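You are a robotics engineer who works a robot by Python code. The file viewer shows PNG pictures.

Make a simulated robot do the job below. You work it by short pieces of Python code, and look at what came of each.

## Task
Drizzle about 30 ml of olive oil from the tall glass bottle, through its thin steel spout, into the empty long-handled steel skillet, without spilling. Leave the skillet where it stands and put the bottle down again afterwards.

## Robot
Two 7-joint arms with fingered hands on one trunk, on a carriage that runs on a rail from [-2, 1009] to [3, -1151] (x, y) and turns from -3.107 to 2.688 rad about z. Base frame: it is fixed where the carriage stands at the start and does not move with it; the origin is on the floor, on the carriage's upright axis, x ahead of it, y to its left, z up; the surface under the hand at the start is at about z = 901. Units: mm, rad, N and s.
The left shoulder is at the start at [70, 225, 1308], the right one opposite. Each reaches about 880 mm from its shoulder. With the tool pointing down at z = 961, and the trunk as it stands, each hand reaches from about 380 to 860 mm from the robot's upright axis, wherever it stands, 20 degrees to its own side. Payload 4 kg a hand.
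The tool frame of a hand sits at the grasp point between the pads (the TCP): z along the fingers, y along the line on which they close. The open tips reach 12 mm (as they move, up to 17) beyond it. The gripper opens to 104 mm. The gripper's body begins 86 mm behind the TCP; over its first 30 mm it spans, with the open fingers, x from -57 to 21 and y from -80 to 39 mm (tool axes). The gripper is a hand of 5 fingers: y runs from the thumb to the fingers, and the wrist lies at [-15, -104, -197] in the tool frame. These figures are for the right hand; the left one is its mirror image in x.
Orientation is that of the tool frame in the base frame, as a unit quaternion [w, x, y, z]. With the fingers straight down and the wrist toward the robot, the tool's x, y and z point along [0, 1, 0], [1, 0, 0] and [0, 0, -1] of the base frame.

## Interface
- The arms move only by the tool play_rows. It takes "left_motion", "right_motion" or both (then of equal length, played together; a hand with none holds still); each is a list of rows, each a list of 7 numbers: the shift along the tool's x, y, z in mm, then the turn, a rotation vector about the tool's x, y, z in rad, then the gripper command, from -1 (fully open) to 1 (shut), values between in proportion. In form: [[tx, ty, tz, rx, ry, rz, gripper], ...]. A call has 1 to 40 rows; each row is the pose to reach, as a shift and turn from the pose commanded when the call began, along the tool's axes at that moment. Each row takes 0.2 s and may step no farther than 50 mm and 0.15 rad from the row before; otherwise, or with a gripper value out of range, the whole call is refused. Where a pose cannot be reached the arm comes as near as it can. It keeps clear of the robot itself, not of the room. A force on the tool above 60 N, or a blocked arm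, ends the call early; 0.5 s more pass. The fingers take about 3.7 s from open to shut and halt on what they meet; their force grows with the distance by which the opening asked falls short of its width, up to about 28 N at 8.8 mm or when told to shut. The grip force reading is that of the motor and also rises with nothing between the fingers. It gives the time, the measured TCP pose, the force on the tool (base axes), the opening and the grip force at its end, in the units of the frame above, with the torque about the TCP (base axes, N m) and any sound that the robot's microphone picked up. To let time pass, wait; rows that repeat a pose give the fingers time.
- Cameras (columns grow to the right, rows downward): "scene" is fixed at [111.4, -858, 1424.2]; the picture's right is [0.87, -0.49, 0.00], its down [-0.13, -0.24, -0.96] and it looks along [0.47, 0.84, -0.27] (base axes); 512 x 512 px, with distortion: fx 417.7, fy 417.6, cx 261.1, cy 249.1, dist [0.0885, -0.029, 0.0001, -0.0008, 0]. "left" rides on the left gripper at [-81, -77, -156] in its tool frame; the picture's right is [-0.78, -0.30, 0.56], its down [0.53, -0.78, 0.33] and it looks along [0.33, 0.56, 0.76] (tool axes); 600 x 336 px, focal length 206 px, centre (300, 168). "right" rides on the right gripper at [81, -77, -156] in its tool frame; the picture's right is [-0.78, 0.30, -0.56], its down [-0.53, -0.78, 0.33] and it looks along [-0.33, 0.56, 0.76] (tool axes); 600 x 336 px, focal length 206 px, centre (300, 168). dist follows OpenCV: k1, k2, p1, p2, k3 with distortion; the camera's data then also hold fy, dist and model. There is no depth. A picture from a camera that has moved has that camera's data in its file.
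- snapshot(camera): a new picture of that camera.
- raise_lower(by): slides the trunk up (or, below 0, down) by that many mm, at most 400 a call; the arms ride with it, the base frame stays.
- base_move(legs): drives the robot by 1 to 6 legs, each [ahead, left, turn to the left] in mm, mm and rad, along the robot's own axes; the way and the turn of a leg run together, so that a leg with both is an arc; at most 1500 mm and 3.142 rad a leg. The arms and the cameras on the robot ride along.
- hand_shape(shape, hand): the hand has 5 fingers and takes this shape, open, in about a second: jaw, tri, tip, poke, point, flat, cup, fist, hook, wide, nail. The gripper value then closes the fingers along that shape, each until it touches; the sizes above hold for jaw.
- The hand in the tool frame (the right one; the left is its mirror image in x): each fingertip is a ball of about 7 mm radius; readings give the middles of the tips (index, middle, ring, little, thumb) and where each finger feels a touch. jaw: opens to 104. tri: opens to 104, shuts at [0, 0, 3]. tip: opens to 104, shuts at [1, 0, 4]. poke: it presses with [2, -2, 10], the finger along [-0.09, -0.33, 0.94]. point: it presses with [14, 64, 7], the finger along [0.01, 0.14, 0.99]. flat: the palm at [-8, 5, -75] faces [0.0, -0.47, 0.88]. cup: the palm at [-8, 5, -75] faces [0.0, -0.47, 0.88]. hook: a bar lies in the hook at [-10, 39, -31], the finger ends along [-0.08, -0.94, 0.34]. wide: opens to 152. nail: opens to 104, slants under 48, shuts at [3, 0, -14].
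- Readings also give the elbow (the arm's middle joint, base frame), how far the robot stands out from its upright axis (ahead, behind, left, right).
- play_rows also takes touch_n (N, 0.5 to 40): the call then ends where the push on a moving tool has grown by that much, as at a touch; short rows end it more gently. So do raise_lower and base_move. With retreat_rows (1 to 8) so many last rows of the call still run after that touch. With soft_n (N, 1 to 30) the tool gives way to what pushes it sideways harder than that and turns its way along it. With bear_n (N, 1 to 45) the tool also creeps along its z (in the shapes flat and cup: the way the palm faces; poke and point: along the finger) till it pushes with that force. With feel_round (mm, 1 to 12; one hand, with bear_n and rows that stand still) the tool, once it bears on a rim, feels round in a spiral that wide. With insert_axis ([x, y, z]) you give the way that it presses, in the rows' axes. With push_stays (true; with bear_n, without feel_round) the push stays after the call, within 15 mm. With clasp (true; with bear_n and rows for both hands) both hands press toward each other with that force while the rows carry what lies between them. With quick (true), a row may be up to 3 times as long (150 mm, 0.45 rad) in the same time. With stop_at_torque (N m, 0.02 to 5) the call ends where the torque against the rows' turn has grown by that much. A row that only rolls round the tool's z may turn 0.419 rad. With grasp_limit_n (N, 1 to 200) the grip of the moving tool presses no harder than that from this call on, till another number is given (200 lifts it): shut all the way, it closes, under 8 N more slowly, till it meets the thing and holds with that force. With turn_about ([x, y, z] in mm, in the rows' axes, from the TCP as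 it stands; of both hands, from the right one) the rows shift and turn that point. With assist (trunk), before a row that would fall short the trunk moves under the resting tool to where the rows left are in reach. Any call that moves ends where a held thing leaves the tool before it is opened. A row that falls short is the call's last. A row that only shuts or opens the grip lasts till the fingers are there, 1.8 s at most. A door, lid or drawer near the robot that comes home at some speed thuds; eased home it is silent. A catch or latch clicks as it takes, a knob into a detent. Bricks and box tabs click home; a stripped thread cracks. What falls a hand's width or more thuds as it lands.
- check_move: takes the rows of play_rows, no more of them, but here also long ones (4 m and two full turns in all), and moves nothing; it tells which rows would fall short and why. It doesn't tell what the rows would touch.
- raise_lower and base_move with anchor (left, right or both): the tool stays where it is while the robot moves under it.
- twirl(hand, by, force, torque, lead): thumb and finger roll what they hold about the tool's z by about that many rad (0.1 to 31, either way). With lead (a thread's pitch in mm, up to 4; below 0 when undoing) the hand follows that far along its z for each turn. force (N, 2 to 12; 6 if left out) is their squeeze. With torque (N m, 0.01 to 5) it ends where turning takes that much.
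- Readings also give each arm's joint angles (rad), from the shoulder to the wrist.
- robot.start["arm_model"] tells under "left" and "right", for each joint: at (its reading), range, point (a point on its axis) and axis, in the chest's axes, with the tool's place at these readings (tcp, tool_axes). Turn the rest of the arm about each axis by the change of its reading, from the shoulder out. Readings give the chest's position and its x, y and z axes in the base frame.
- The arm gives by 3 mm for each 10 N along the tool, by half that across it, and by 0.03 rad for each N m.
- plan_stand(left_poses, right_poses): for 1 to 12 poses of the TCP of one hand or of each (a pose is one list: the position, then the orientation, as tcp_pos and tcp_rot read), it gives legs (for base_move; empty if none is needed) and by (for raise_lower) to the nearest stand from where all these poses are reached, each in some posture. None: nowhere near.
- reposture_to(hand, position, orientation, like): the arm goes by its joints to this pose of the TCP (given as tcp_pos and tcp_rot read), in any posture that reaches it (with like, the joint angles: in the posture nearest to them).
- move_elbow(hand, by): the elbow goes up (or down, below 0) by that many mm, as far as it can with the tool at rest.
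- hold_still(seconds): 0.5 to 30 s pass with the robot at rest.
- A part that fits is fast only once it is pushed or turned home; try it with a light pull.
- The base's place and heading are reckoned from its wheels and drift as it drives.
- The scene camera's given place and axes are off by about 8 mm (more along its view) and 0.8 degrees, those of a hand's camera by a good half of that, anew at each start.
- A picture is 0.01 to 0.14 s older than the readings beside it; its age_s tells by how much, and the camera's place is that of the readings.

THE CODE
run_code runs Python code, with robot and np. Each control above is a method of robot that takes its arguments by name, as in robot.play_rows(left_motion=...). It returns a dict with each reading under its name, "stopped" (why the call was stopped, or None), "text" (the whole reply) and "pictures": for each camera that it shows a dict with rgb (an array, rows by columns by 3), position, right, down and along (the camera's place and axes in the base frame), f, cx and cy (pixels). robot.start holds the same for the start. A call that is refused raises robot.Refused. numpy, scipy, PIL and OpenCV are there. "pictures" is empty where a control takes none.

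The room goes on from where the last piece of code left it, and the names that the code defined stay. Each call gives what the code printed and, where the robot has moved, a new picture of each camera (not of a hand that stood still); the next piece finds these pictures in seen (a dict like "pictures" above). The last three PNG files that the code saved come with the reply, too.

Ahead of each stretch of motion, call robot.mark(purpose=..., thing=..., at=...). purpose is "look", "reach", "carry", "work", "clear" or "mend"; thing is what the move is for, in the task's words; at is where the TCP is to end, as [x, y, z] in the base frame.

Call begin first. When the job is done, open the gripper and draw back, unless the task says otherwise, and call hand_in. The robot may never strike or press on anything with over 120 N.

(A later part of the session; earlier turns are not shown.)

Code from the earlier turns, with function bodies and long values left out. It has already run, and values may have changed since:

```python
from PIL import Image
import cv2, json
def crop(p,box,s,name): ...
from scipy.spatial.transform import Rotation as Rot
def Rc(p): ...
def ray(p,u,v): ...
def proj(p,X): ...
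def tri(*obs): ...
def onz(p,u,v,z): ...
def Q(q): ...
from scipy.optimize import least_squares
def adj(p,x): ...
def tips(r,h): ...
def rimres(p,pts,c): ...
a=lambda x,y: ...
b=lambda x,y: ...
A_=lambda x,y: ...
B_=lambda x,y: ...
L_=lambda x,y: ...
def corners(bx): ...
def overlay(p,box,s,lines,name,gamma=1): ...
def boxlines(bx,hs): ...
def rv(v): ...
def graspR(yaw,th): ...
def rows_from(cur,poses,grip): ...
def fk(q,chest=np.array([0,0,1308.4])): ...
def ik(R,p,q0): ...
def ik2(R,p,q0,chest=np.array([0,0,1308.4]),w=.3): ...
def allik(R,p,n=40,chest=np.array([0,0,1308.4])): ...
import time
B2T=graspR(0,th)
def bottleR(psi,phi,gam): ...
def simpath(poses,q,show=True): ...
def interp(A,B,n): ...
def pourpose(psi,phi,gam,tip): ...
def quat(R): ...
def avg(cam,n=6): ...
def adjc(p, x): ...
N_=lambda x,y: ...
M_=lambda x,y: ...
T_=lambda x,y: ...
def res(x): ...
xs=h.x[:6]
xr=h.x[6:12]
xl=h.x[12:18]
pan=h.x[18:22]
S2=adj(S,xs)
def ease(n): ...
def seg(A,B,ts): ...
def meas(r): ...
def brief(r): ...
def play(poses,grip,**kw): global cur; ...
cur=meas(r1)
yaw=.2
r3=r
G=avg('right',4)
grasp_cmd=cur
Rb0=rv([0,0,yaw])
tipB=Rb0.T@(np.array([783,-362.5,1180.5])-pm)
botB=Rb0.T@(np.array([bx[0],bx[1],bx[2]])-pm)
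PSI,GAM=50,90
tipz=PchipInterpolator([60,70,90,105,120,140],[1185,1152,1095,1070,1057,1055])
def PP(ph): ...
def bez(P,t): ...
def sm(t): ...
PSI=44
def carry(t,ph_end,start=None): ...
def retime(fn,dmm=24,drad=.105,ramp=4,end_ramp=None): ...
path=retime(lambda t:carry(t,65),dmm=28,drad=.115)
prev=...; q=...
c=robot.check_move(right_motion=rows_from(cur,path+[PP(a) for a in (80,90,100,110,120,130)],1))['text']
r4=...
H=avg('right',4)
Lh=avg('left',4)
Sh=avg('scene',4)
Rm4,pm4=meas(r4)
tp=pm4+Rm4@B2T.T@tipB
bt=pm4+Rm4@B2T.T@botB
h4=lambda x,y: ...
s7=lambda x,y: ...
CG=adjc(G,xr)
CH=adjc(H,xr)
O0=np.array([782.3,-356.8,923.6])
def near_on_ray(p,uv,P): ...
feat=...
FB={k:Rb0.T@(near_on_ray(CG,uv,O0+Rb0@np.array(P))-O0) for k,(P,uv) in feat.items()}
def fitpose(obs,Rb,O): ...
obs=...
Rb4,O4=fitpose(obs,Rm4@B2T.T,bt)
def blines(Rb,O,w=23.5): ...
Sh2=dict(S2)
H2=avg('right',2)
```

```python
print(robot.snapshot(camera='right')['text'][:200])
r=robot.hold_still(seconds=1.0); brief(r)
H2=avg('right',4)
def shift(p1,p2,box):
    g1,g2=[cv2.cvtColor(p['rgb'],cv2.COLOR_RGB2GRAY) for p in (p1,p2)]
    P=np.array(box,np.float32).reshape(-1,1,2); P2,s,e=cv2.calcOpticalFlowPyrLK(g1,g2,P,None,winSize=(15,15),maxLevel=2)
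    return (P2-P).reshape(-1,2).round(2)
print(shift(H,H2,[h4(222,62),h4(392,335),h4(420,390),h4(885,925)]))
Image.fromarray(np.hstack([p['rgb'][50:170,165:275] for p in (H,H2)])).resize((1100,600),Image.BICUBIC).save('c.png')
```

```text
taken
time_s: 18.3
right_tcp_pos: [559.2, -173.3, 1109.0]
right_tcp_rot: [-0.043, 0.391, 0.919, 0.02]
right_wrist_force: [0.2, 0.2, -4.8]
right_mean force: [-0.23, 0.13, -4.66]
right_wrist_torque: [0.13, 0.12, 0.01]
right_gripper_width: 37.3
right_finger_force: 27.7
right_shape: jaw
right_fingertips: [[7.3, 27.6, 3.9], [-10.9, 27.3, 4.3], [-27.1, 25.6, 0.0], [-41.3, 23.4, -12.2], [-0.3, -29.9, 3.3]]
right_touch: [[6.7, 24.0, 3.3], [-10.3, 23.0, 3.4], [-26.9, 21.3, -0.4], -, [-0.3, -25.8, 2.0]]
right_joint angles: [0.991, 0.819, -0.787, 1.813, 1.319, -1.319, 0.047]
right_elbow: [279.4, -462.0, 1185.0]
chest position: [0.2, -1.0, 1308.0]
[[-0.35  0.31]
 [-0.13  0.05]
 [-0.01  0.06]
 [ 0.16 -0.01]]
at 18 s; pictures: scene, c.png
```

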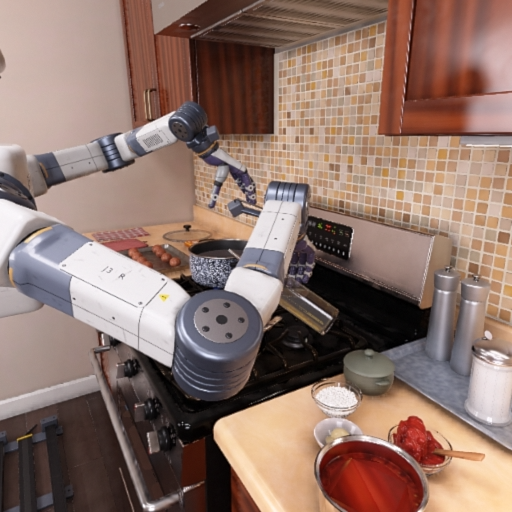

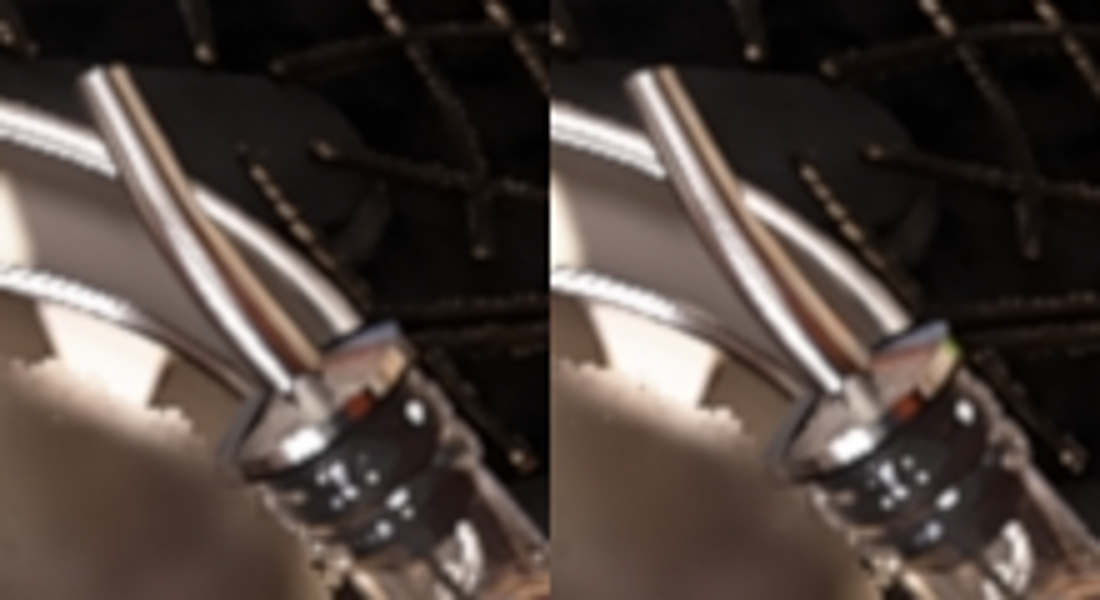

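```python
r5=r
# bottle relative to the commanded tool pose
def sethold(Rb,O,cmd):
    global B2T,tipB,botB
    B2T=Rb.T@cmd[0]; botB=Rb.T@(O-cmd[1]); tipB=botB+FB['tip']
B2T0,tipB0,botB0=B2T.copy(),tipB.copy(),botB.copy()
sethold(Rb4,O4,cur); cur4=cur
u=Rb4[:,2]; psi0=np.arctan2(u[1],u[0])-np.pi/2; ph0=np.arccos(u[2]); gam0=Rot.from_matrix(bottleR(psi0,ph0,0).T@Rb4).as_rotvec()[2]
a0=np.degrees([psi0,ph0,gam0]); tip0=O4+Rb4@FB['tip']; print(a0,tip0)
# skillet rim check in the hand camera
rimH=[(0,95),(50,73),(100,65),(150,69),(245,195),(235,222),(200,250),(150,270),(100,277),(50,272),(0,252)]
print(np.round(rimres(CH,rimH,pan),1))
for psi,gam in [(55,112),(62,118),(70,130)]:
    print(psi,gam)
    d=np.array([-np.sin(np.radians(psi)),np.cos(np.radians(psi))]); xy=pan[:2]-22*d
    ps=[pourpose(psi,ph,gam,[*xy,float(tipz(ph))+5]) for ph in (80,90,100,110,120,130)]
    ps=interp(cur,ps[0],3)+ps[1:]
    simpath(ps,np.array(r5['right_joint angles']))
    print(robot.check_move(right_motion=rows_from(cur,ps,1))['text'])
```

```text
[40.937 58.697 93.391] [ 484.381  -81.272 1178.462]
[ 0.9  0.4  0.4  0.2 -4.8  1.5 -0.9 -2.  -1.7 -1.4 -1.1]
55 112
[ 570. -163. 1107.] [ 1.09  0.73 -0.88  1.76  1.26 -1.42 -0.06] 0.0 el [ 309. -441. 1197.] wr [ 523. -233. 1315.] cam [ 464. -155. 1267.]
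[ 579. -153. 1106.] [ 1.17  0.65 -0.96  1.7   1.19 -1.5  -0.16] 0.0 el [ 332. -418. 1209.] wr [ 534. -195. 1321.] cam [ 468. -133. 1261.]
[ 589. -143. 1105.] [ 1.24  0.57 -1.05  1.66  1.13 -1.57 -0.26] 0.0 el [ 352. -394. 1220.] wr [ 541. -156. 1323.] cam [ 471. -113. 1253.]
[ 590. -144. 1103.] [ 1.23  0.58 -1.11  1.76  0.96 -1.56 -0.2 ] 0.0 el [ 350. -397. 1220.] wr [ 512. -136. 1312.] cam [ 453. -100. 1229.]
[ 588. -143. 1109.] [ 1.24  0.58 -1.18  1.87  0.79 -1.59 -0.14] 0.0 el [ 351. -396. 1221.] wr [ 481. -114. 1303.] cam [ 434.  -87. 1209.]
[ 582. -139. 1119.] [ 1.26  0.56 -1.25  1.96  0.62 -1.65 -0.08] 0.0 el [ 355. -390. 1223.] wr [ 449.  -92. 1292.] cam [ 416.  -75. 1191.]
[ 574. -133. 1134.] [ 1.28  0.53 -1.34  2.03  0.44 -1.73 -0.04] 0.0 el [ 362. -381. 1226.] wr [ 417.  -69. 1280.] cam [ 400.  -63. 1174.]
[ 562. -125. 1152.] [ 1.31  0.49 -1.44  2.09  0.28 -1.84 -0.02] 0.0 el [ 370. -366. 1232.] wr [ 387.  -48. 1267.] cam [ 385.  -52. 1159.]
every row is in reach
right fingertips at the last pose, as now bent (base frame): [[579.0, -109.0, 1137.0], [587.0, -111.0, 1153.0], [591.0, -110.0, 1169.0], [589.0, -105.0, 1187.0], [542.0, -147.0, 1160.0]]
62 118
[ 574. -157. 1107.] [ 1.11  0.7  -0.9   1.71  1.27 -1.45 -0.11] 0.0 el [ 318. -432. 1200.] wr [ 532. -224. 1317.] cam [ 470. -150. 1269.]
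[ 586. -142. 1106.] [ 1.21  0.58 -1.    1.62  1.22 -1.55 -0.26] 0.0 el [ 348. -399. 1216.] wr [ 551. -176. 1325.] cam [ 478. -124. 1264.]
[ 599. -127. 1105.] [ 1.29  0.47 -1.1   1.53  1.17 -1.62 -0.42] 0.0 el [ 371. -364. 1232.] wr [ 564. -126. 1326.] cam [ 485.  -99. 1257.]
[ 600. -128. 1103.] [ 1.29  0.5  -1.16  1.65  1.01 -1.6  -0.34] 0.0 el [ 368. -371. 1230.] wr [ 532. -109. 1315.] cam [ 465.  -88. 1233.]
[ 598. -126. 1109.] [ 1.29  0.51 -1.22  1.77  0.84 -1.61 -0.27] 0.0 el [ 366. -373. 1230.] wr [ 498.  -91. 1306.] cam [ 445.  -77. 1213.]
[ 592. -123. 1119.] [ 1.3   0.5  -1.29  1.88  0.67 -1.65 -0.19] 0.0 el [ 368. -372. 1232.] wr [ 463.  -72. 1295.] cam [ 425.  -67. 1194.]
[ 583. -118. 1134.] [ 1.32  0.48 -1.37  1.97  0.49 -1.72 -0.13] 0.0 el [ 371. -366. 1234.] wr [ 429.  -54. 1283.] cam [ 406.  -57. 1177.]
[ 570. -111. 1152.] [ 1.34  0.45 -1.46  2.05  0.33 -1.81 -0.09] 0.0 el [ 377. -355. 1239.] wr [ 396.  -36. 1270.] cam [ 389.  -48. 1162.]
every row is in reach
right fingertips at the last pose, as now bent (base frame): [[586.0, -96.0, 1135.0], [594.0, -97.0, 1151.0], [599.0, -94.0, 1167.0], [598.0, -88.0, 1185.0], [552.0, -134.0, 1163.0]]
70 130
[ 577. -150. 1108.] [ 1.16  0.65 -0.93  1.66  1.28 -1.5  -0.17] 0.0 el [ 332. -417. 1206.] wr [ 545. -207. 1322.] cam [ 477. -141. 1271.]
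[ 593. -128. 1106.] [ 1.28  0.48 -1.07  1.5   1.23 -1.64 -0.38] 0.0 el [ 370. -366. 1230.] wr [ 573. -139. 1329.] cam [ 491. -104. 1267.]
[ 608. -106. 1105.] [ 1.38  0.31 -1.21  1.34  1.17 -1.73 -0.6 ] 0.0 el [ 394. -313. 1252.] wr [ 589.  -68. 1325.] cam [ 502.  -69. 1260.]
[ 610. -107. 1103.] [ 1.37  0.35 -1.26  1.49  1.03 -1.69 -0.51] 0.0 el [ 391. -323. 1248.] wr [ 555.  -56. 1314.] cam [ 480.  -61. 1236.]
[ 607. -106. 1109.] [ 1.37  0.37 -1.31  1.62  0.88 -1.69 -0.42] 0.0 el [ 388. -330. 1248.] wr [ 519.  -43. 1304.] cam [ 457.  -52. 1216.]
[ 601. -103. 1120.] [ 1.38  0.38 -1.38  1.74  0.72 -1.71 -0.32] 0.0 el [ 388. -333. 1250.] wr [ 482.  -29. 1294.] cam [ 436.  -45. 1197.]
[ 591. -100. 1134.] [ 1.39  0.37 -1.45  1.85  0.56 -1.77 -0.23] 0.0 el [ 389. -330. 1253.] wr [ 445.  -16. 1282.] cam [ 416.  -37. 1180.]
[ 578.  -95. 1152.] [ 1.41  0.35 -1.53  1.93  0.41 -1.85 -0.16] 0.0 el [ 392. -323. 1258.] wr [ 410.   -3. 1269.] cam [ 397.  -31. 1165.]
every row is in reach
right fingertips at the last pose, as now bent (base frame): [[592.0, -82.0, 1132.0], [601.0, -80.0, 1147.0], [607.0, -76.0, 1162.0], [607.0, -67.0, 1179.0], [560.0, -116.0, 1167.0]]
at 18 s; pictures: scene
```

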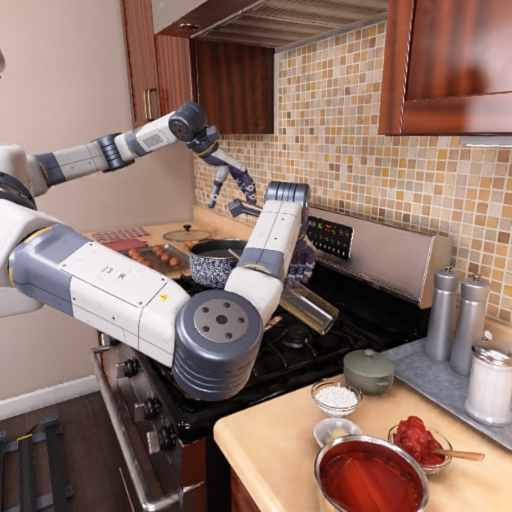

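```python
PSI,GAM=55,112
dvec=np.array([-np.sin(np.radians(PSI)),np.cos(np.radians(PSI))]); XY=pan[:2]-22*dvec
def PP(ph): return pourpose(PSI,ph,GAM,[*XY,float(tipz(ph))+5])
def tilt_in(t,ph=78):
    a=a0+(np.array([PSI,ph,GAM])-a0)*np.array([t,t**1.4,t]); tp=tip0+(np.array([*XY,float(tipz(ph))+5])-tip0)*np.array([t,t,t**1.4])
    return pourpose(*a,tp)
path=retime(tilt_in,drad=.09,ramp=3); print(len(path))
robot.mark(purpose='work',thing='drizzle olive oil into the skillet',at=[float(v) for v in PP(110)[1]])
r=play(path,1); brief(r); r6=r
H6=avg('right',4); L6=avg('left',4); S6=avg('scene',4)
print(shift(H2,H6,[h4(222,62),h4(392,335),h4(420,390),h4(885,925)]))
def bpose(cmd): 
    Rb=cmd[0]@B2T.T; return Rb,cmd[1]+Rb@botB
overlay(H6,(130,50,390,300),4,[],'a.png',.7)
overlay(L6,(480,60,600,260),5,[],'b.png',.6)
overlay(S6,(210,220,360,350),7,[],'c.png',.7)
```

```text
10
time_s: 20.9
right_tcp_pos: [587.6, -143.4, 1106.4]
right_tcp_rot: [0.064, 0.22, 0.956, -0.185]
right_wrist_force: [-0.1, 0.4, -4.9]
right_wrist_torque: [0.1, 0.12, 0.01]
right_gripper_width: 37.3
right_finger_force: 27.8
right_shape: jaw
right_fingertips: [[5.2, 28.2, 4.1], [-10.9, 27.3, 4.3], [-27.1, 25.6, 0.0], [-41.3, 23.4, -12.2], [-0.3, -29.9, 3.3]]
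right_touch: [[4.4, 24.4, 3.3], [-11.3, 22.4, 3.7], [-26.1, 21.6, 0.0], -, [-0.2, -26.2, 3.2]]
right_joint angles: [1.234, 0.567, -1.031, 1.635, 1.168, -1.583, -0.269]
right_elbow: [352.4, -393.6, 1217.7]
right joints allow a turn about the tool's z of: [3.316, -2.443]
chest position: [0.3, -1.0, 1308.0]
[[-24.24 -48.38]
 [  1.86  -0.26]
 [  5.39  -5.16]
 [  1.23   9.92]]
at 21 s; pictures: scene, right, a.png, b.png, c.png
```

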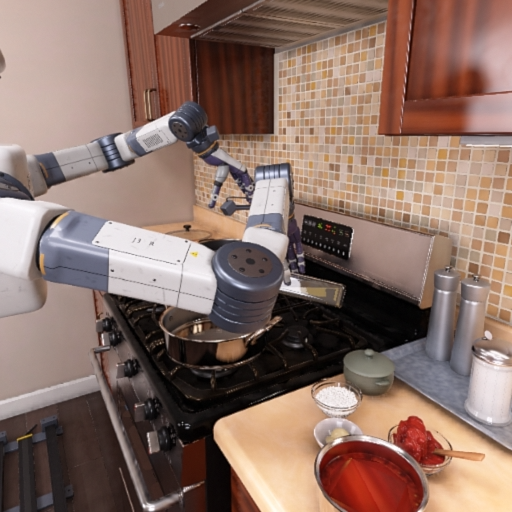

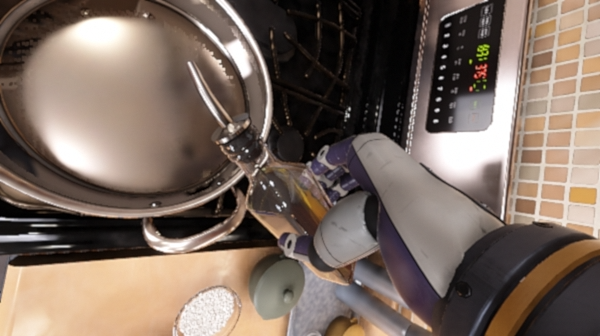

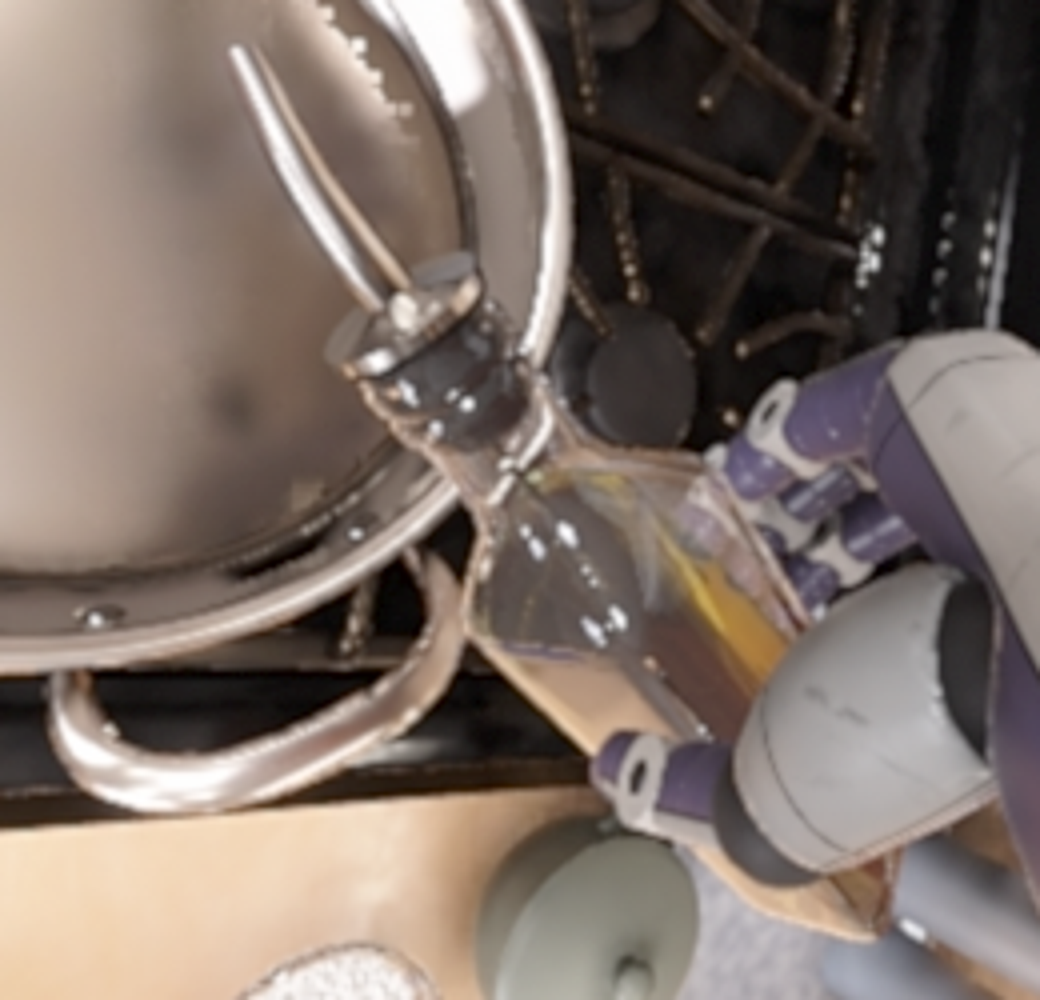

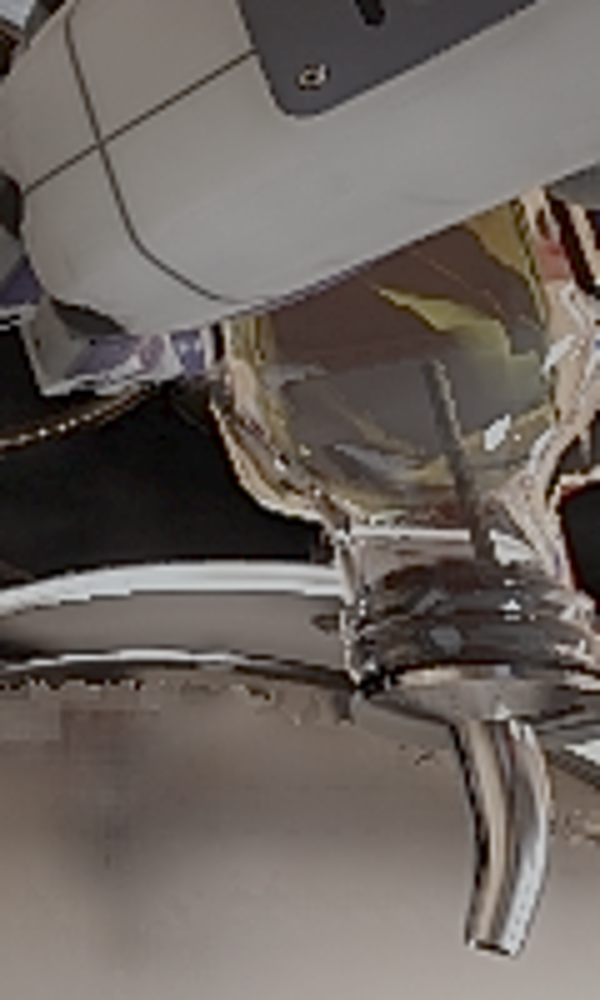

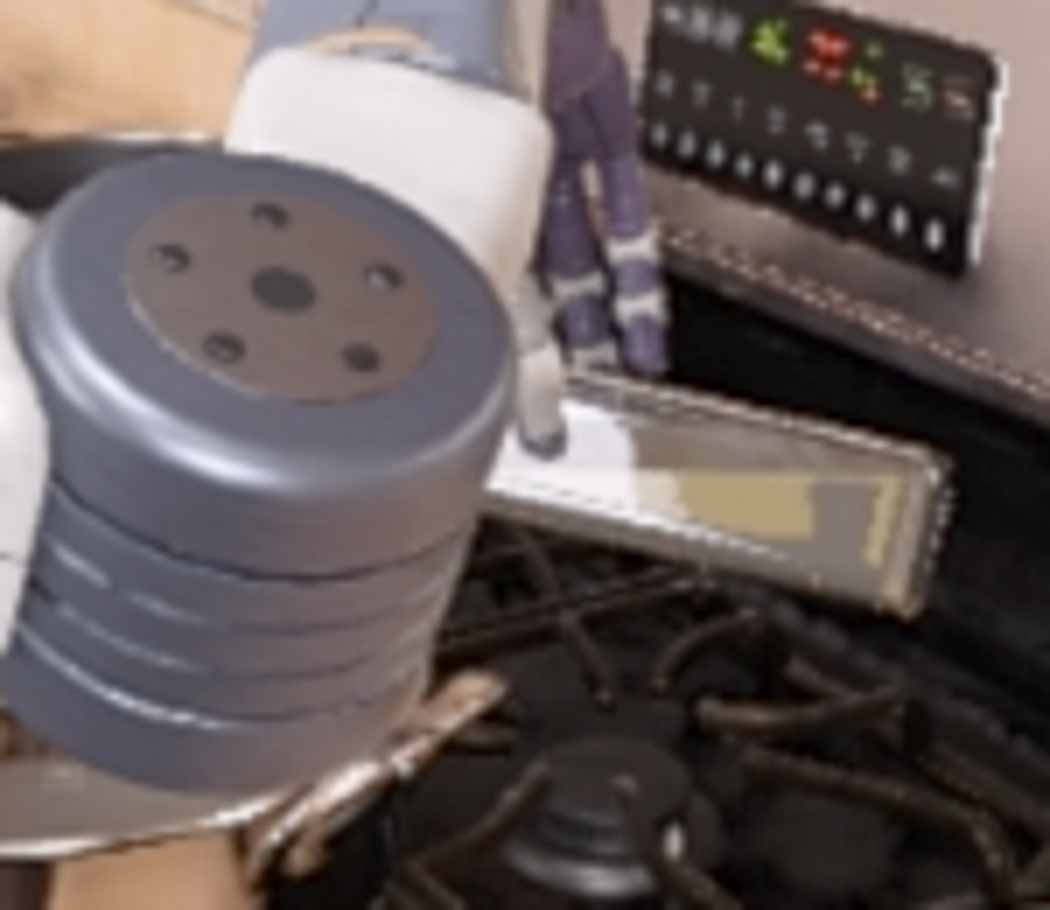

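```python
PH=115
def lin(a,b): return lambda t:PP(a+(b-a)*t)
down=retime(lin(78,PH),drad=.125,dmm=40,ramp=2); upp=retime(lin(PH,78),drad=.125,dmm=40,ramp=2); print(len(down),len(upp))
log=[]
def snap3(t):
    w=time.time(); log.append(dict(t=t,**{c:robot.snapshot(camera=c)['pictures'][c] for c in ('scene','right','left')})); log[-1]['dt']=time.time()-w
r=play(down,1); tA=r['time_s']; rA=r
snap3(tA)
while True:
    r=robot.hold_still(seconds=.5)
    if r['time_s']-tA>1.9: break
    snap3(r['time_s'])
    if r['time_s']-tA>1.2: break
tB=r['time_s']
r=play(upp,1); r7=r
print(r6['time_s'],tA,[(l['t'],round(l['dt'],2)) for l in log],tB,r['time_s']); brief(rA); brief(r)
Image.fromarray(np.vstack([np.hstack([l['right']['rgb'][:300,:400],(255*(l['left']['rgb'][36:,400:]/255.)**.6).astype(np.uint8)]) for l in log])).resize((1200,600*len(log)),Image.BICUBIC).save('a.png')
Image.fromarray(np.hstack([(255*(l['scene']['rgb'][215:315,260:360]/255.)**.7).astype(np.uint8) for l in log])).resize((600*len(log),600),Image.BICUBIC).save('b.png')
```

```text
8 8
20.9 22.8 [(22.8, 13.73), (23.9, 10.01)] 25.0 26.9
time_s: 22.8
right_tcp_pos: [578.0, -135.7, 1127.1]
right_tcp_rot: [0.35, 0.245, 0.855, -0.295]
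right_wrist_force: [1.1, 0.1, -4.9]
right_wrist_torque: [0.02, 0.05, 0.02]
right_gripper_width: 36.8
right_finger_force: 28.4
right_shape: jaw
right_fingertips: [[5.9, 27.6, 3.8], [-10.7, 27.1, 3.8], [-27.1, 25.6, 0.0], [-41.3, 23.4, -12.2], [-0.3, -29.9, 3.3]]
right_touch: [[6.0, 23.9, 3.6], [-10.4, 23.0, 4.4], [-26.5, 20.3, -0.2], -, [0.0, -26.2, 2.7]]
right_joint angles: [1.272, 0.548, -1.293, 2.002, 0.532, -1.696, -0.056]
right_elbow: [359.7, -387.9, 1223.8]
right joints allow a turn about the tool's z of: [2.443, -3.316]
chest position: [0.3, -0.9, 1308.0]
time_s: 26.9
right_tcp_pos: [587.4, -143.7, 1108.0]
right_tcp_rot: [0.066, 0.22, 0.956, -0.184]
right_wrist_force: [0.0, -0.4, -4.2]
right_wrist_torque: [0.14, 0.14, -0.03]
right_gripper_width: 36.5
right_finger_force: 28.4
right_shape: jaw
right_fingertips: [[5.9, 27.6, 3.8], [-10.7, 27.1, 3.8], [-26.8, 27.0, 0.0], [-41.3, 23.4, -12.2], [-0.3, -29.9, 3.3]]
right_touch: [[6.7, 24.0, 3.2], [-9.8, 22.9, 4.4], [-26.8, 21.8, 0.5], -, [-0.8, -26.1, 3.6]]
right_joint angles: [1.236, 0.574, -1.037, 1.644, 1.169, -1.576, -0.265]
right_elbow: [357.1, -396.0, 1217.9]
right joints allow a turn about the tool's z of: [3.316, -2.443]
chest position: [1.5, -0.5, 1306.9]
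at 27 s; pictures: scene, a.png, b.png
```

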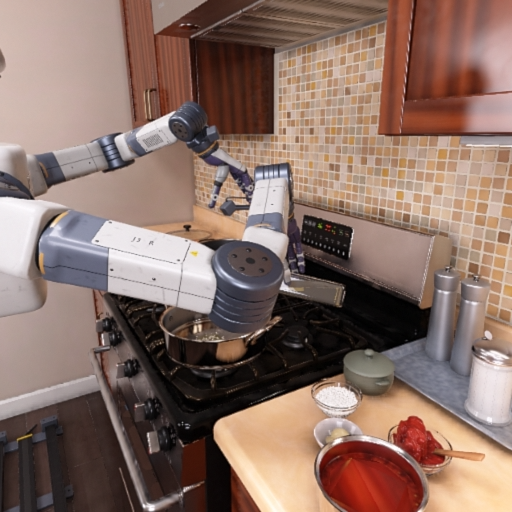

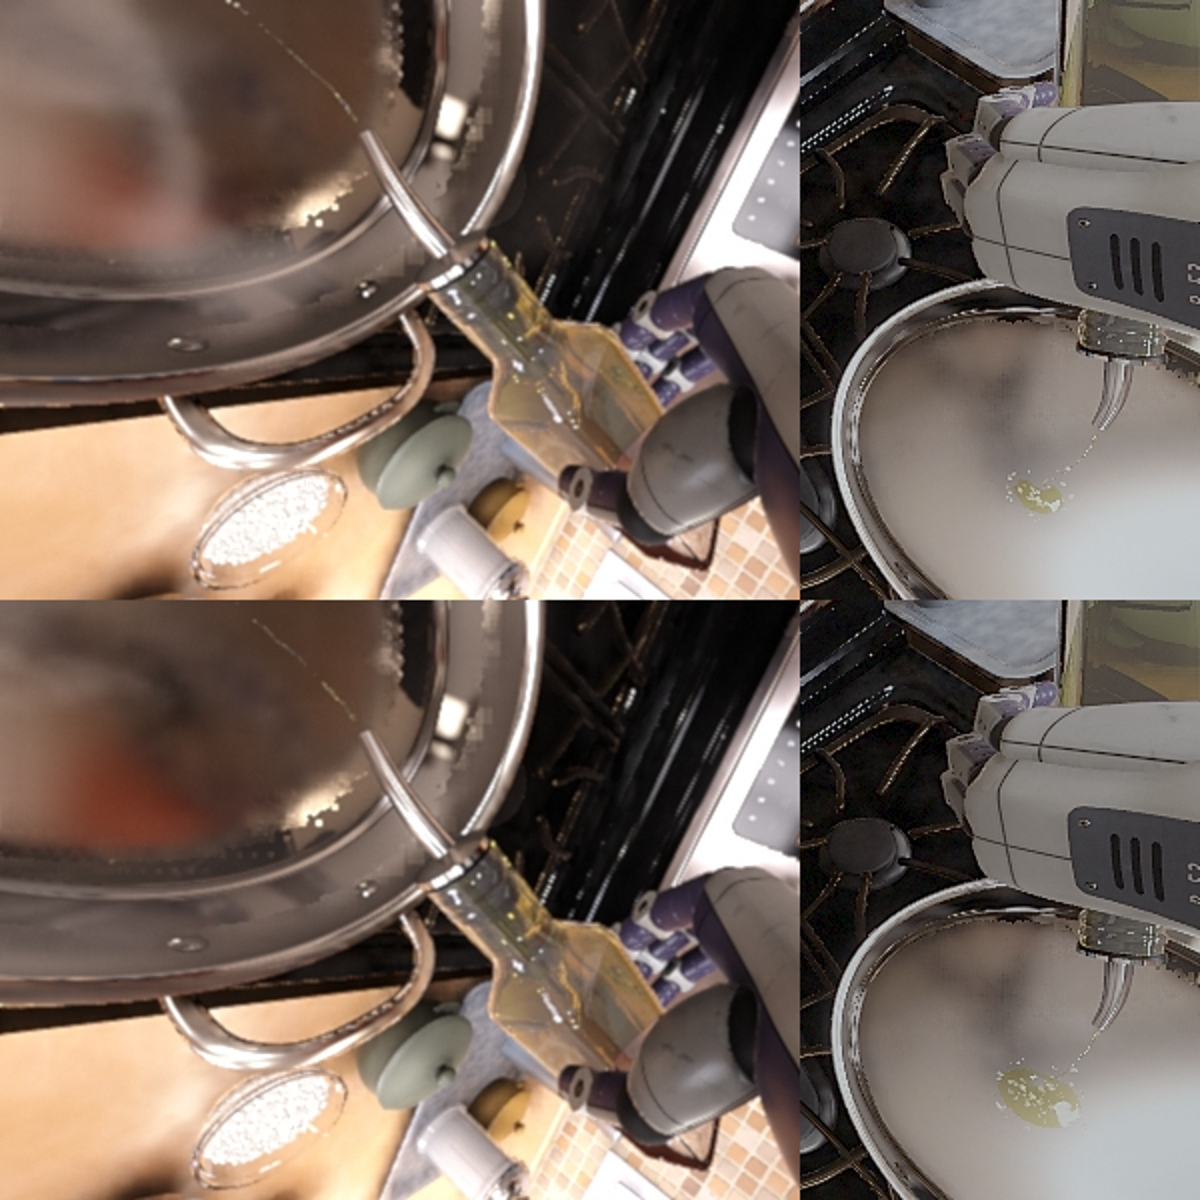

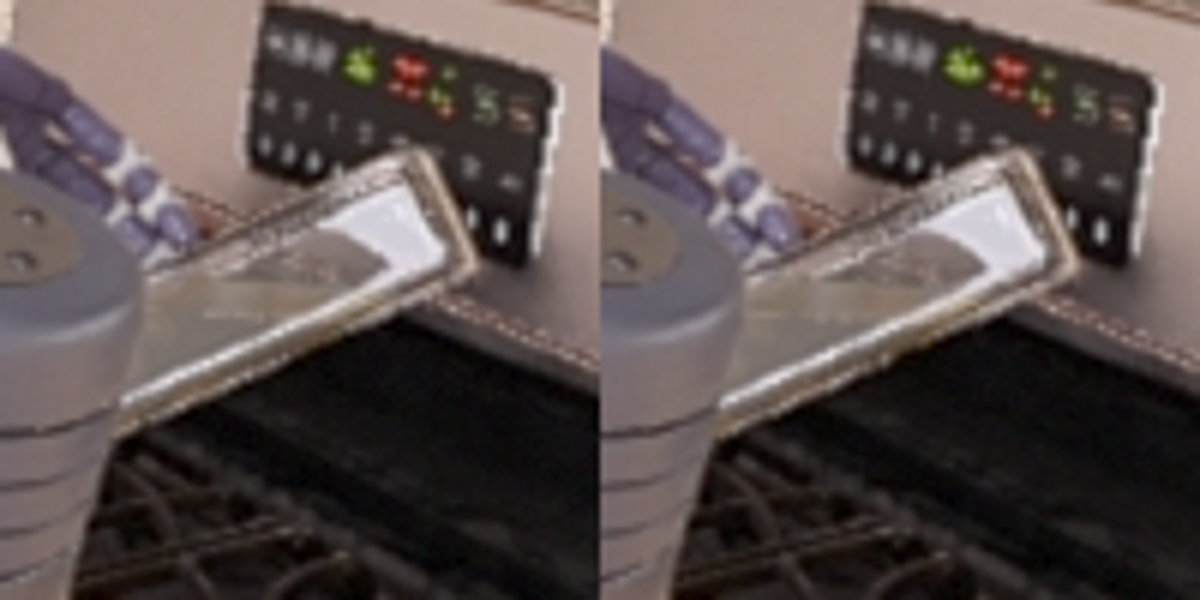

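```python
H7=avg('right',1); L7=avg('left',1); S7=avg('scene',2)
def gam(a,g): return (255*(a/255.)**g).astype(np.uint8)
def strip(ims,box,s,name,g=.7,vert=False):
    a=[gam(p['rgb'][box[1]:box[3],box[0]:box[2]],g) for p in ims]; a=np.vstack(a) if vert else np.hstack(a)
    Image.fromarray(a).resize((a.shape[1]*s,a.shape[0]*s),Image.BICUBIC).save(name)
strip([log[0]['left'],log[1]['left'],L7],(470,230,580,330),4,'a.png',.6)
strip([S6,S7],(275,265,350,315),10,'b.png',.8,True)
overlay(H7,(0,0,400,300),3,[],'c.png',.8)
zf=955
for uv in [(519,285),(498,280),(541,292),(512,268),(527,301)]: print(onz(adj(L7,xl),*uv,zf))
```

```text
[443.2 -36.8 955. ]
[455.5 -19.2 955. ]
[429.7 -52.3 955. ]
[463.5 -43.7 955. ]
[424.8 -32.  955. ]
at 27 s; pictures: a.png, b.png, c.png
```

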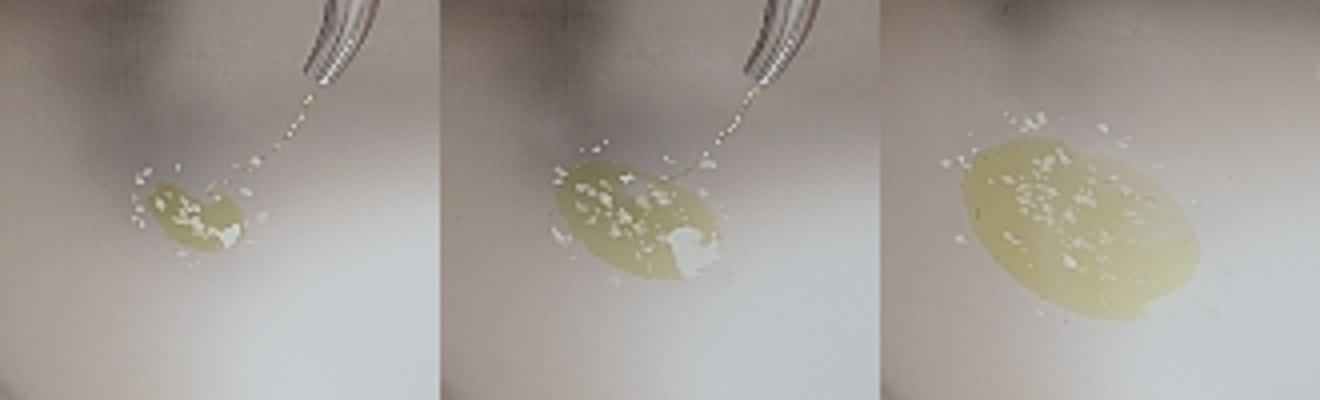

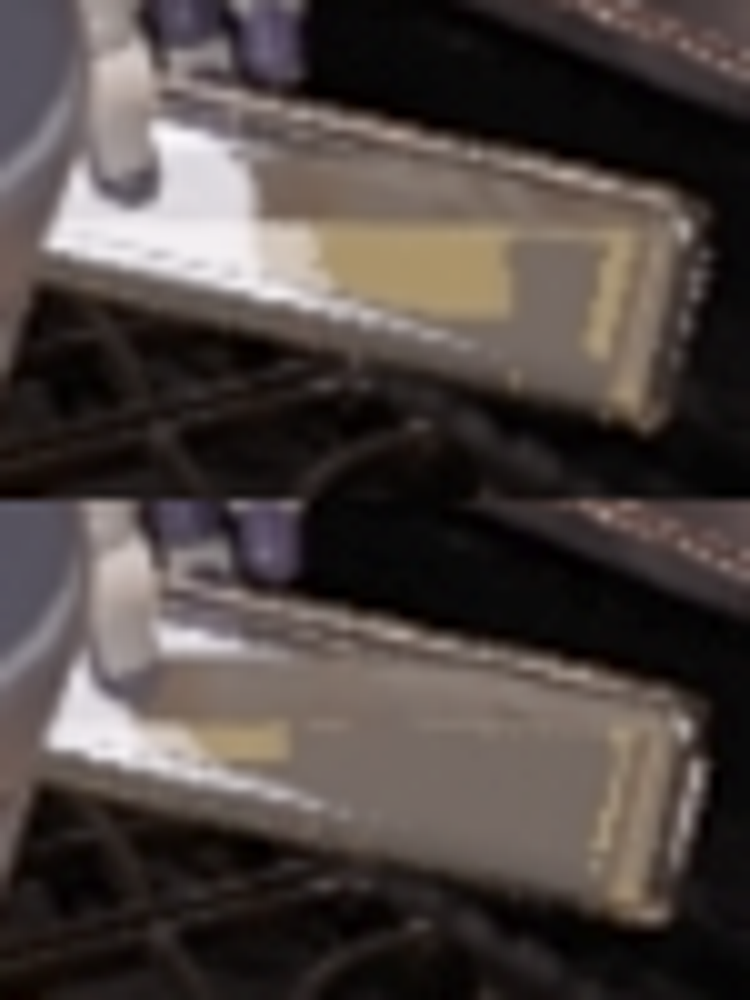

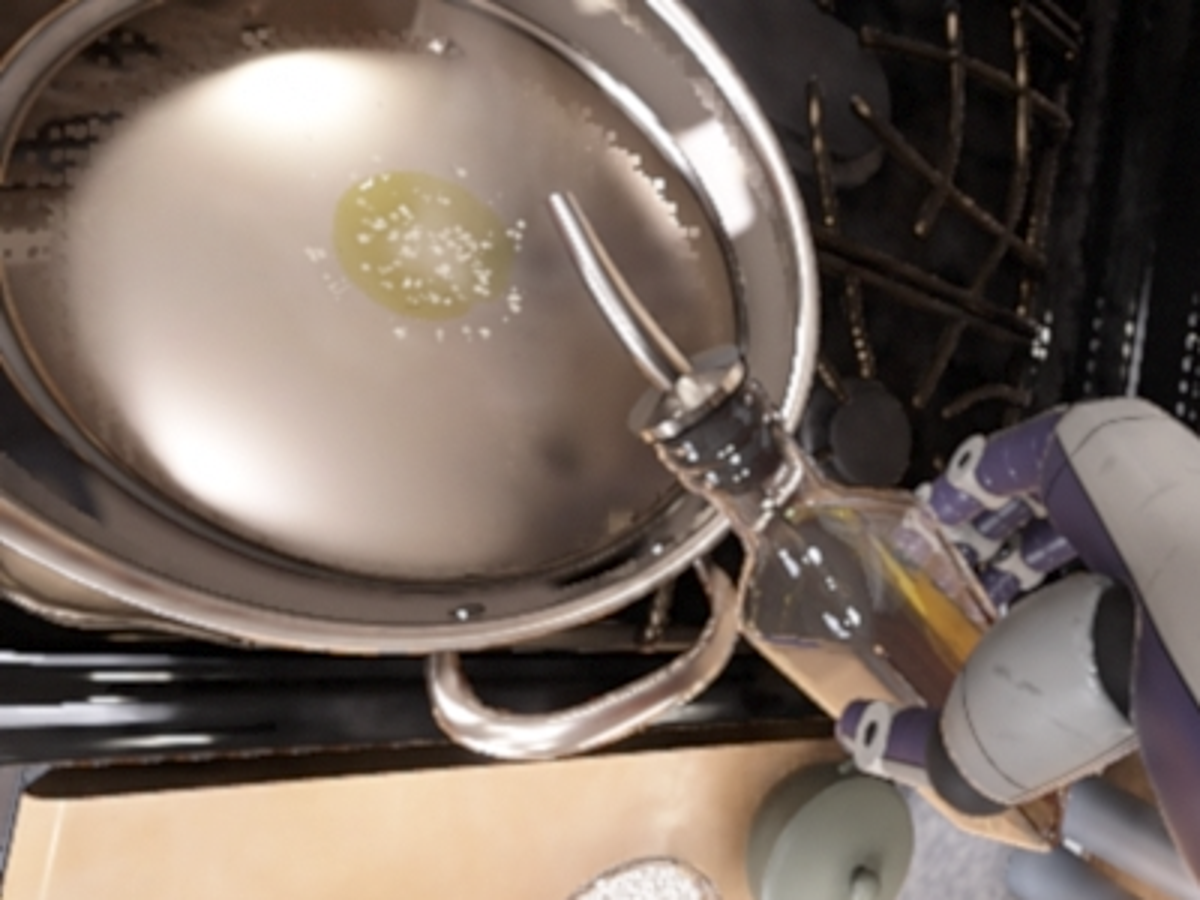

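```python
print('puddle centre',tri((adj(L7,xl),470+200/4-.5,230+228/4-.5),(adjc(H7,xr),425/3-.5,245/3-.5)))
def puddle(p,zf,name=None):
    gx,gy=np.meshgrid(np.arange(-115,116.),np.arange(-115,116.))
    uv=proj(p,np.c_[pan[0]+gx.ravel(),pan[1]+gy.ravel(),np.full(gx.size,zf)]).reshape(*gx.shape,2).astype(np.float32)
    im=cv2.remap(p['rgb'],uv[...,0],uv[...,1],cv2.INTER_LINEAR); f=im.astype(float)+5
    y=(2*f[...,1]-f[...,0]-f[...,2])/f[...,1]+.5*(f[...,1]-f[...,2])/f[...,1]
    m=(cv2.GaussianBlur(y,(0,0),1)>.13)&(gx**2+gy**2<112**2)
    cs,_=cv2.findContours(m.astype(np.uint8),cv2.RETR_EXTERNAL,cv2.CHAIN_APPROX_NONE); c=cv2.convexHull(max(cs,key=cv2.contourArea))
    im=gam(im,.7); cv2.drawContours(im,[c],-1,(255,0,0),1)
    return cv2.contourArea(c),im
out=[puddle(p,955) for p in (adj(log[0]['left'],xl),adj(log[1]['left'],xl),adj(L7,xl),adjc(H7,xr))]; print([o[0] for o in out])
def sect(w=21.2,rc=6,n=5):
    P=[]
    for k,(i,j) in enumerate([(1,1),(-1,1),(-1,-1),(1,-1)]):
        for a in np.linspace(0,np.pi/2,n)+k*np.pi/2: P.append([i*(w-rc)+rc*np.cos(a),j*(w-rc)+rc*np.sin(a)])
    return np.array(P+[P[0]])
def surf(Rb,O,uc):
    n=Rb[2]; s=sect(); u=uc-(s@n[:2])/n[2]; return np.c_[s,u]@Rb.T+O
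Rb,O=bpose(meas(rA)); O=O+(cur4[1]-pm4)
ls=[surf(Rb,O,uc) for uc in (70,87)]+blines(Rb,O)[:1]+blines(Rb,O)[-1:]
l=log[1]
def both(p,box,s,ls,name,g):
    overlay(p,box,s,[],'t1.jpg',g); overlay(p,box,s,ls,'t2.jpg',g); Image.fromarray(np.hstack([np.array(Image.open(n)) for n in ('t1.jpg','t2.jpg')])).save(name)
both(adj(l['scene'],xs),(270,230,350,300),8,ls,'a.png',.7)
both(adjc(l['right'],xr),(230,150,380,300),5,ls,'b.png',.8)
both(adj(l['left'],xl),(490,0,600,110),6,ls,'c.png',.5)
```

```text
puddle centre (array([444.5, -35.5, 962.1]), [2.0, 2.0])
[386.0, 1110.0, 2442.5, 2374.0]
at 27 s; pictures: a.png, b.png, c.png
```

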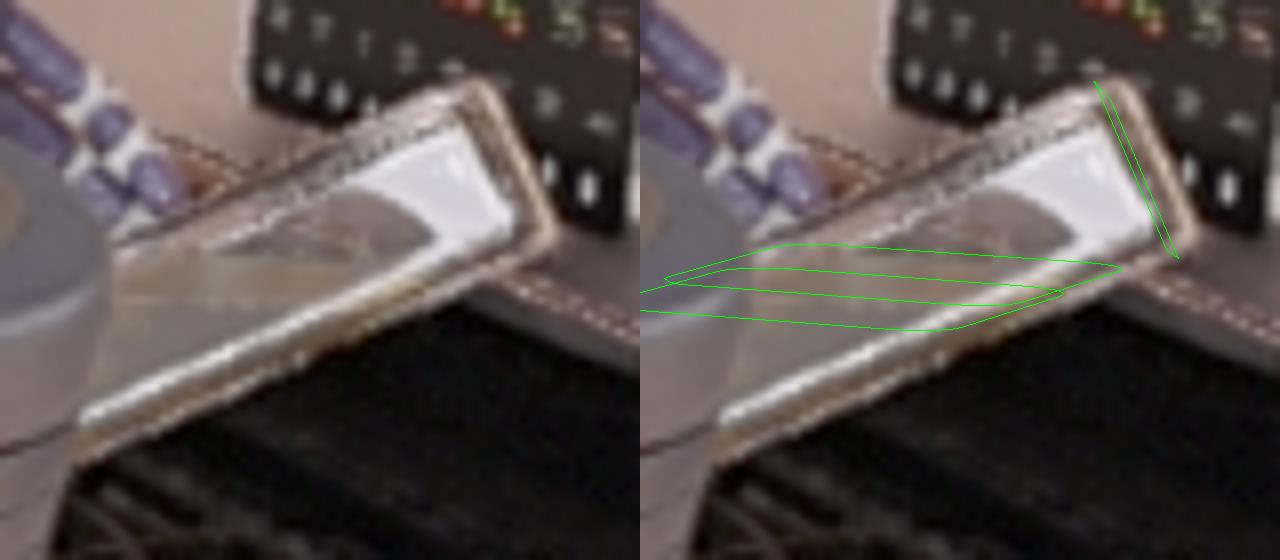

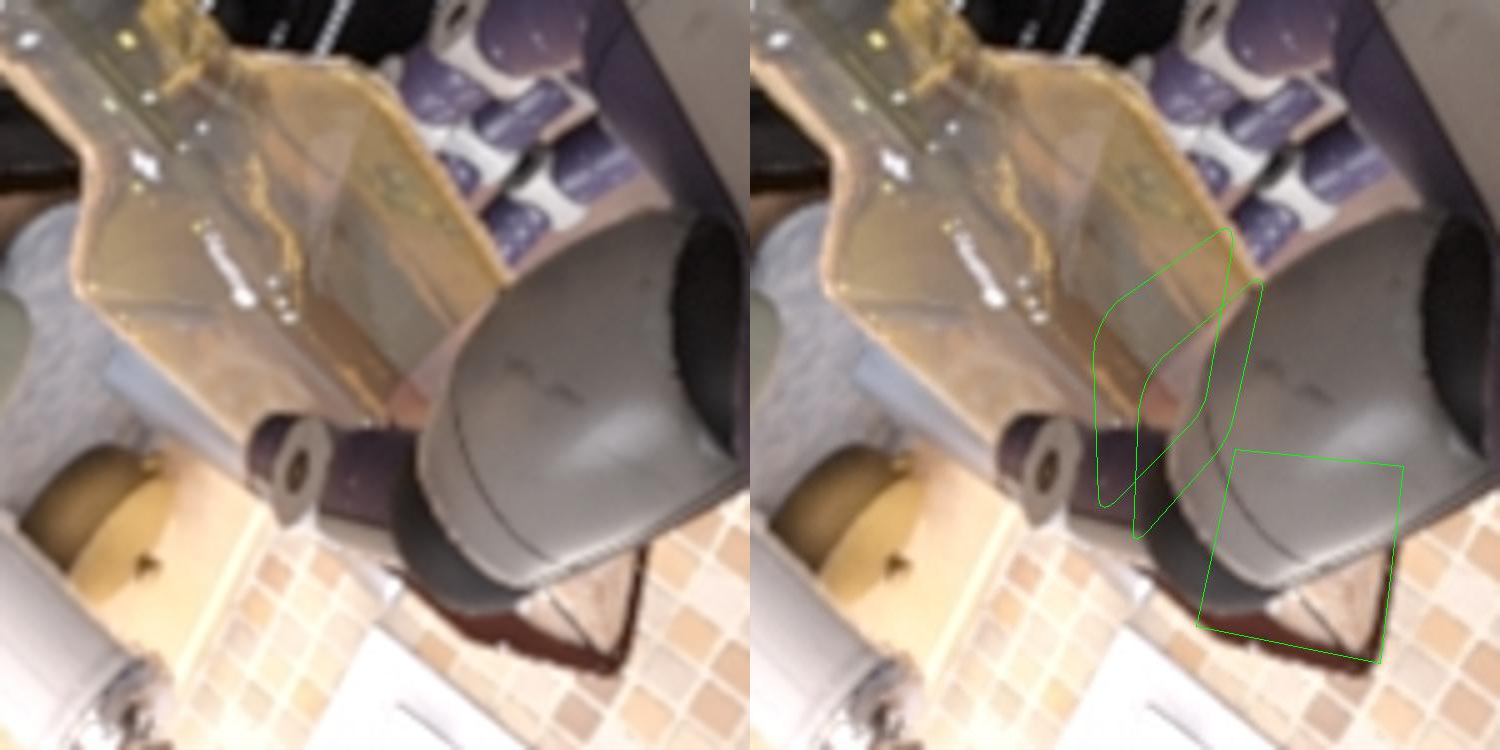

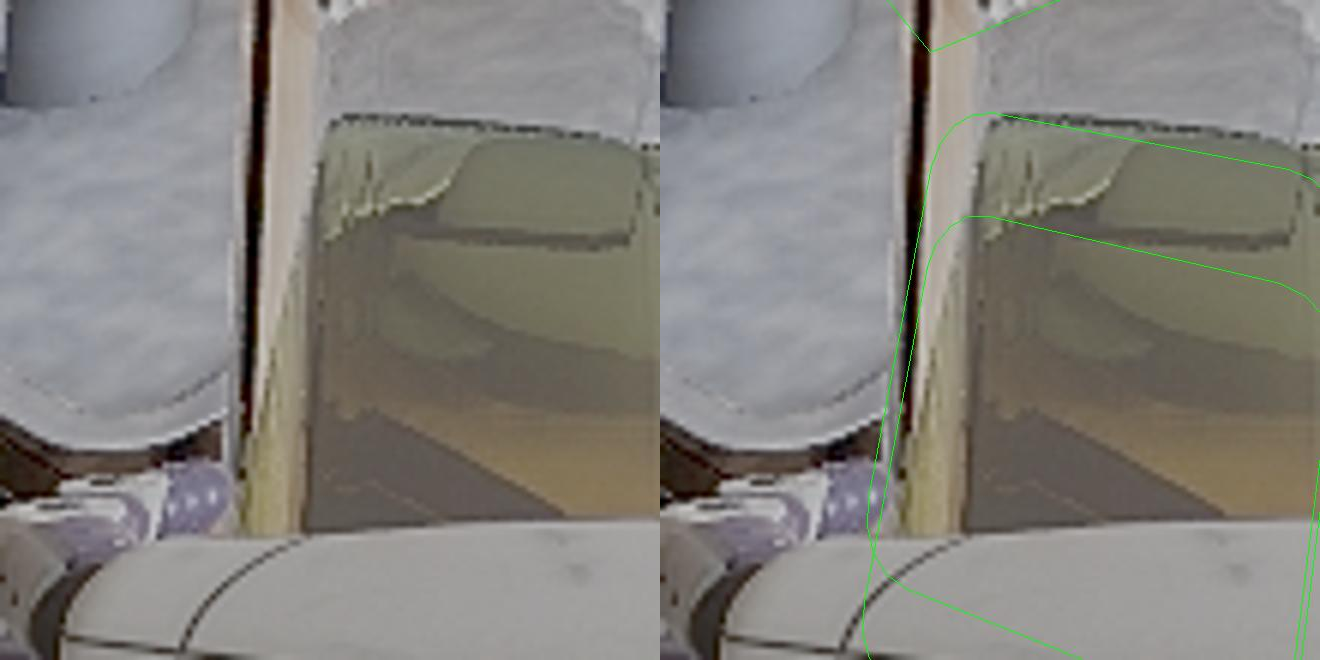

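```python
from scipy.ndimage import gaussian_filter1d, map_coordinates
RbP,OP=Rb.copy(),O.copy()
CLP=adj(log[1]['left'],xl); CRP=adjc(log[1]['right'],xr)
def profile(rgb,C,f,ls,us):
    out=[]
    for l in ls:
        uv=proj(C,np.c_[np.full(len(us),f),np.full(len(us),l),us]@RbP.T+OP)
        out.append([map_coordinates(rgb[...,c].astype(float),[uv[:,1],uv[:,0]],order=1,mode='nearest') for c in range(3)])
    return np.array(out)
n=RbP[2]
def gauge(rgb,C,f,ls,rng_):
    uc=np.arange(*rng_,.25); ys=[]
    for l in ls:
        p=profile(rgb,C,f,[l],uc-(f*n[0]+l*n[1])/n[2])[0]; ys.append((p[1]-p[2])/(p[1]+5))
    y=np.mean(ys,0); d=gaussian_filter1d(y,4,order=1); i=int(np.argmax(d)); s=slice(max(i-6,0),i+7)
    return round(float((uc[s]*d[s]).sum()/d[s].sum()),2),round(float(d[i]*100),2)
def level(l): return gauge(l['left']['rgb'],CLP,21.2,np.arange(-10,10,1.),(60,105)),gauge(l['right']['rgb'],CRP,-21.2,np.arange(-2,13,1.),(65,105))
for l in log: print(level(l))
```

```text
((67.03, 1.17), (67.74, 0.61))
((67.79, 1.19), (68.5, 0.56))
at 27 s; pictures: none, as the robot has not moved
```

```python
U0=66.9; AREA=1.75
def look(t):
    l=dict(t=t,**{c:robot.snapshot(camera=c)['pictures'][c] for c in ('right','left')}); log.append(l)
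    lv=level(l); l['ml']=((lv[0][0]+lv[1][0])/2-U0)*AREA
    print(t,lv,'ml',round(l['ml'],1),'puddle',puddle(adj(l['left'],xl),955)[0]); return l
robot.mark(purpose='work',thing='drizzle olive oil into the skillet',at=[float(v) for v in PP(PH)[1]])
r=play(down,1); tC=r['time_s']; print(r['stopped'],r['right_tcp_pos'])
for s in (1,5,5):
    r=robot.hold_still(seconds=s); print(r['right_mean force']); l=look(r['time_s'])
    if l['ml']>20: break
strip([x['left'] for x in log[1:]],(450,0,600,336),2,'a.png',.6)
strip([x['right'] for x in log[1:]],(260,150,370,290),3,'b.png',.8)
```

```text
None [577.5, -137.1, 1127.0]
[0.01, -0.06, -4.54]
29.9 ((70.26, 1.17), (72.75, 0.54)) ml 8.1 puddle 3603.0
[-0.01, -0.06, -4.32]
35.3 ((74.99, 1.22), (76.28, 0.45)) ml 15.3 puddle 7280.0
[0.14, -0.03, -4.49]
40.8 ((79.52, 1.22), (80.76, 0.52)) ml 23.2 puddle 10687.0
at 41 s; pictures: scene, right, a.png, b.png
```

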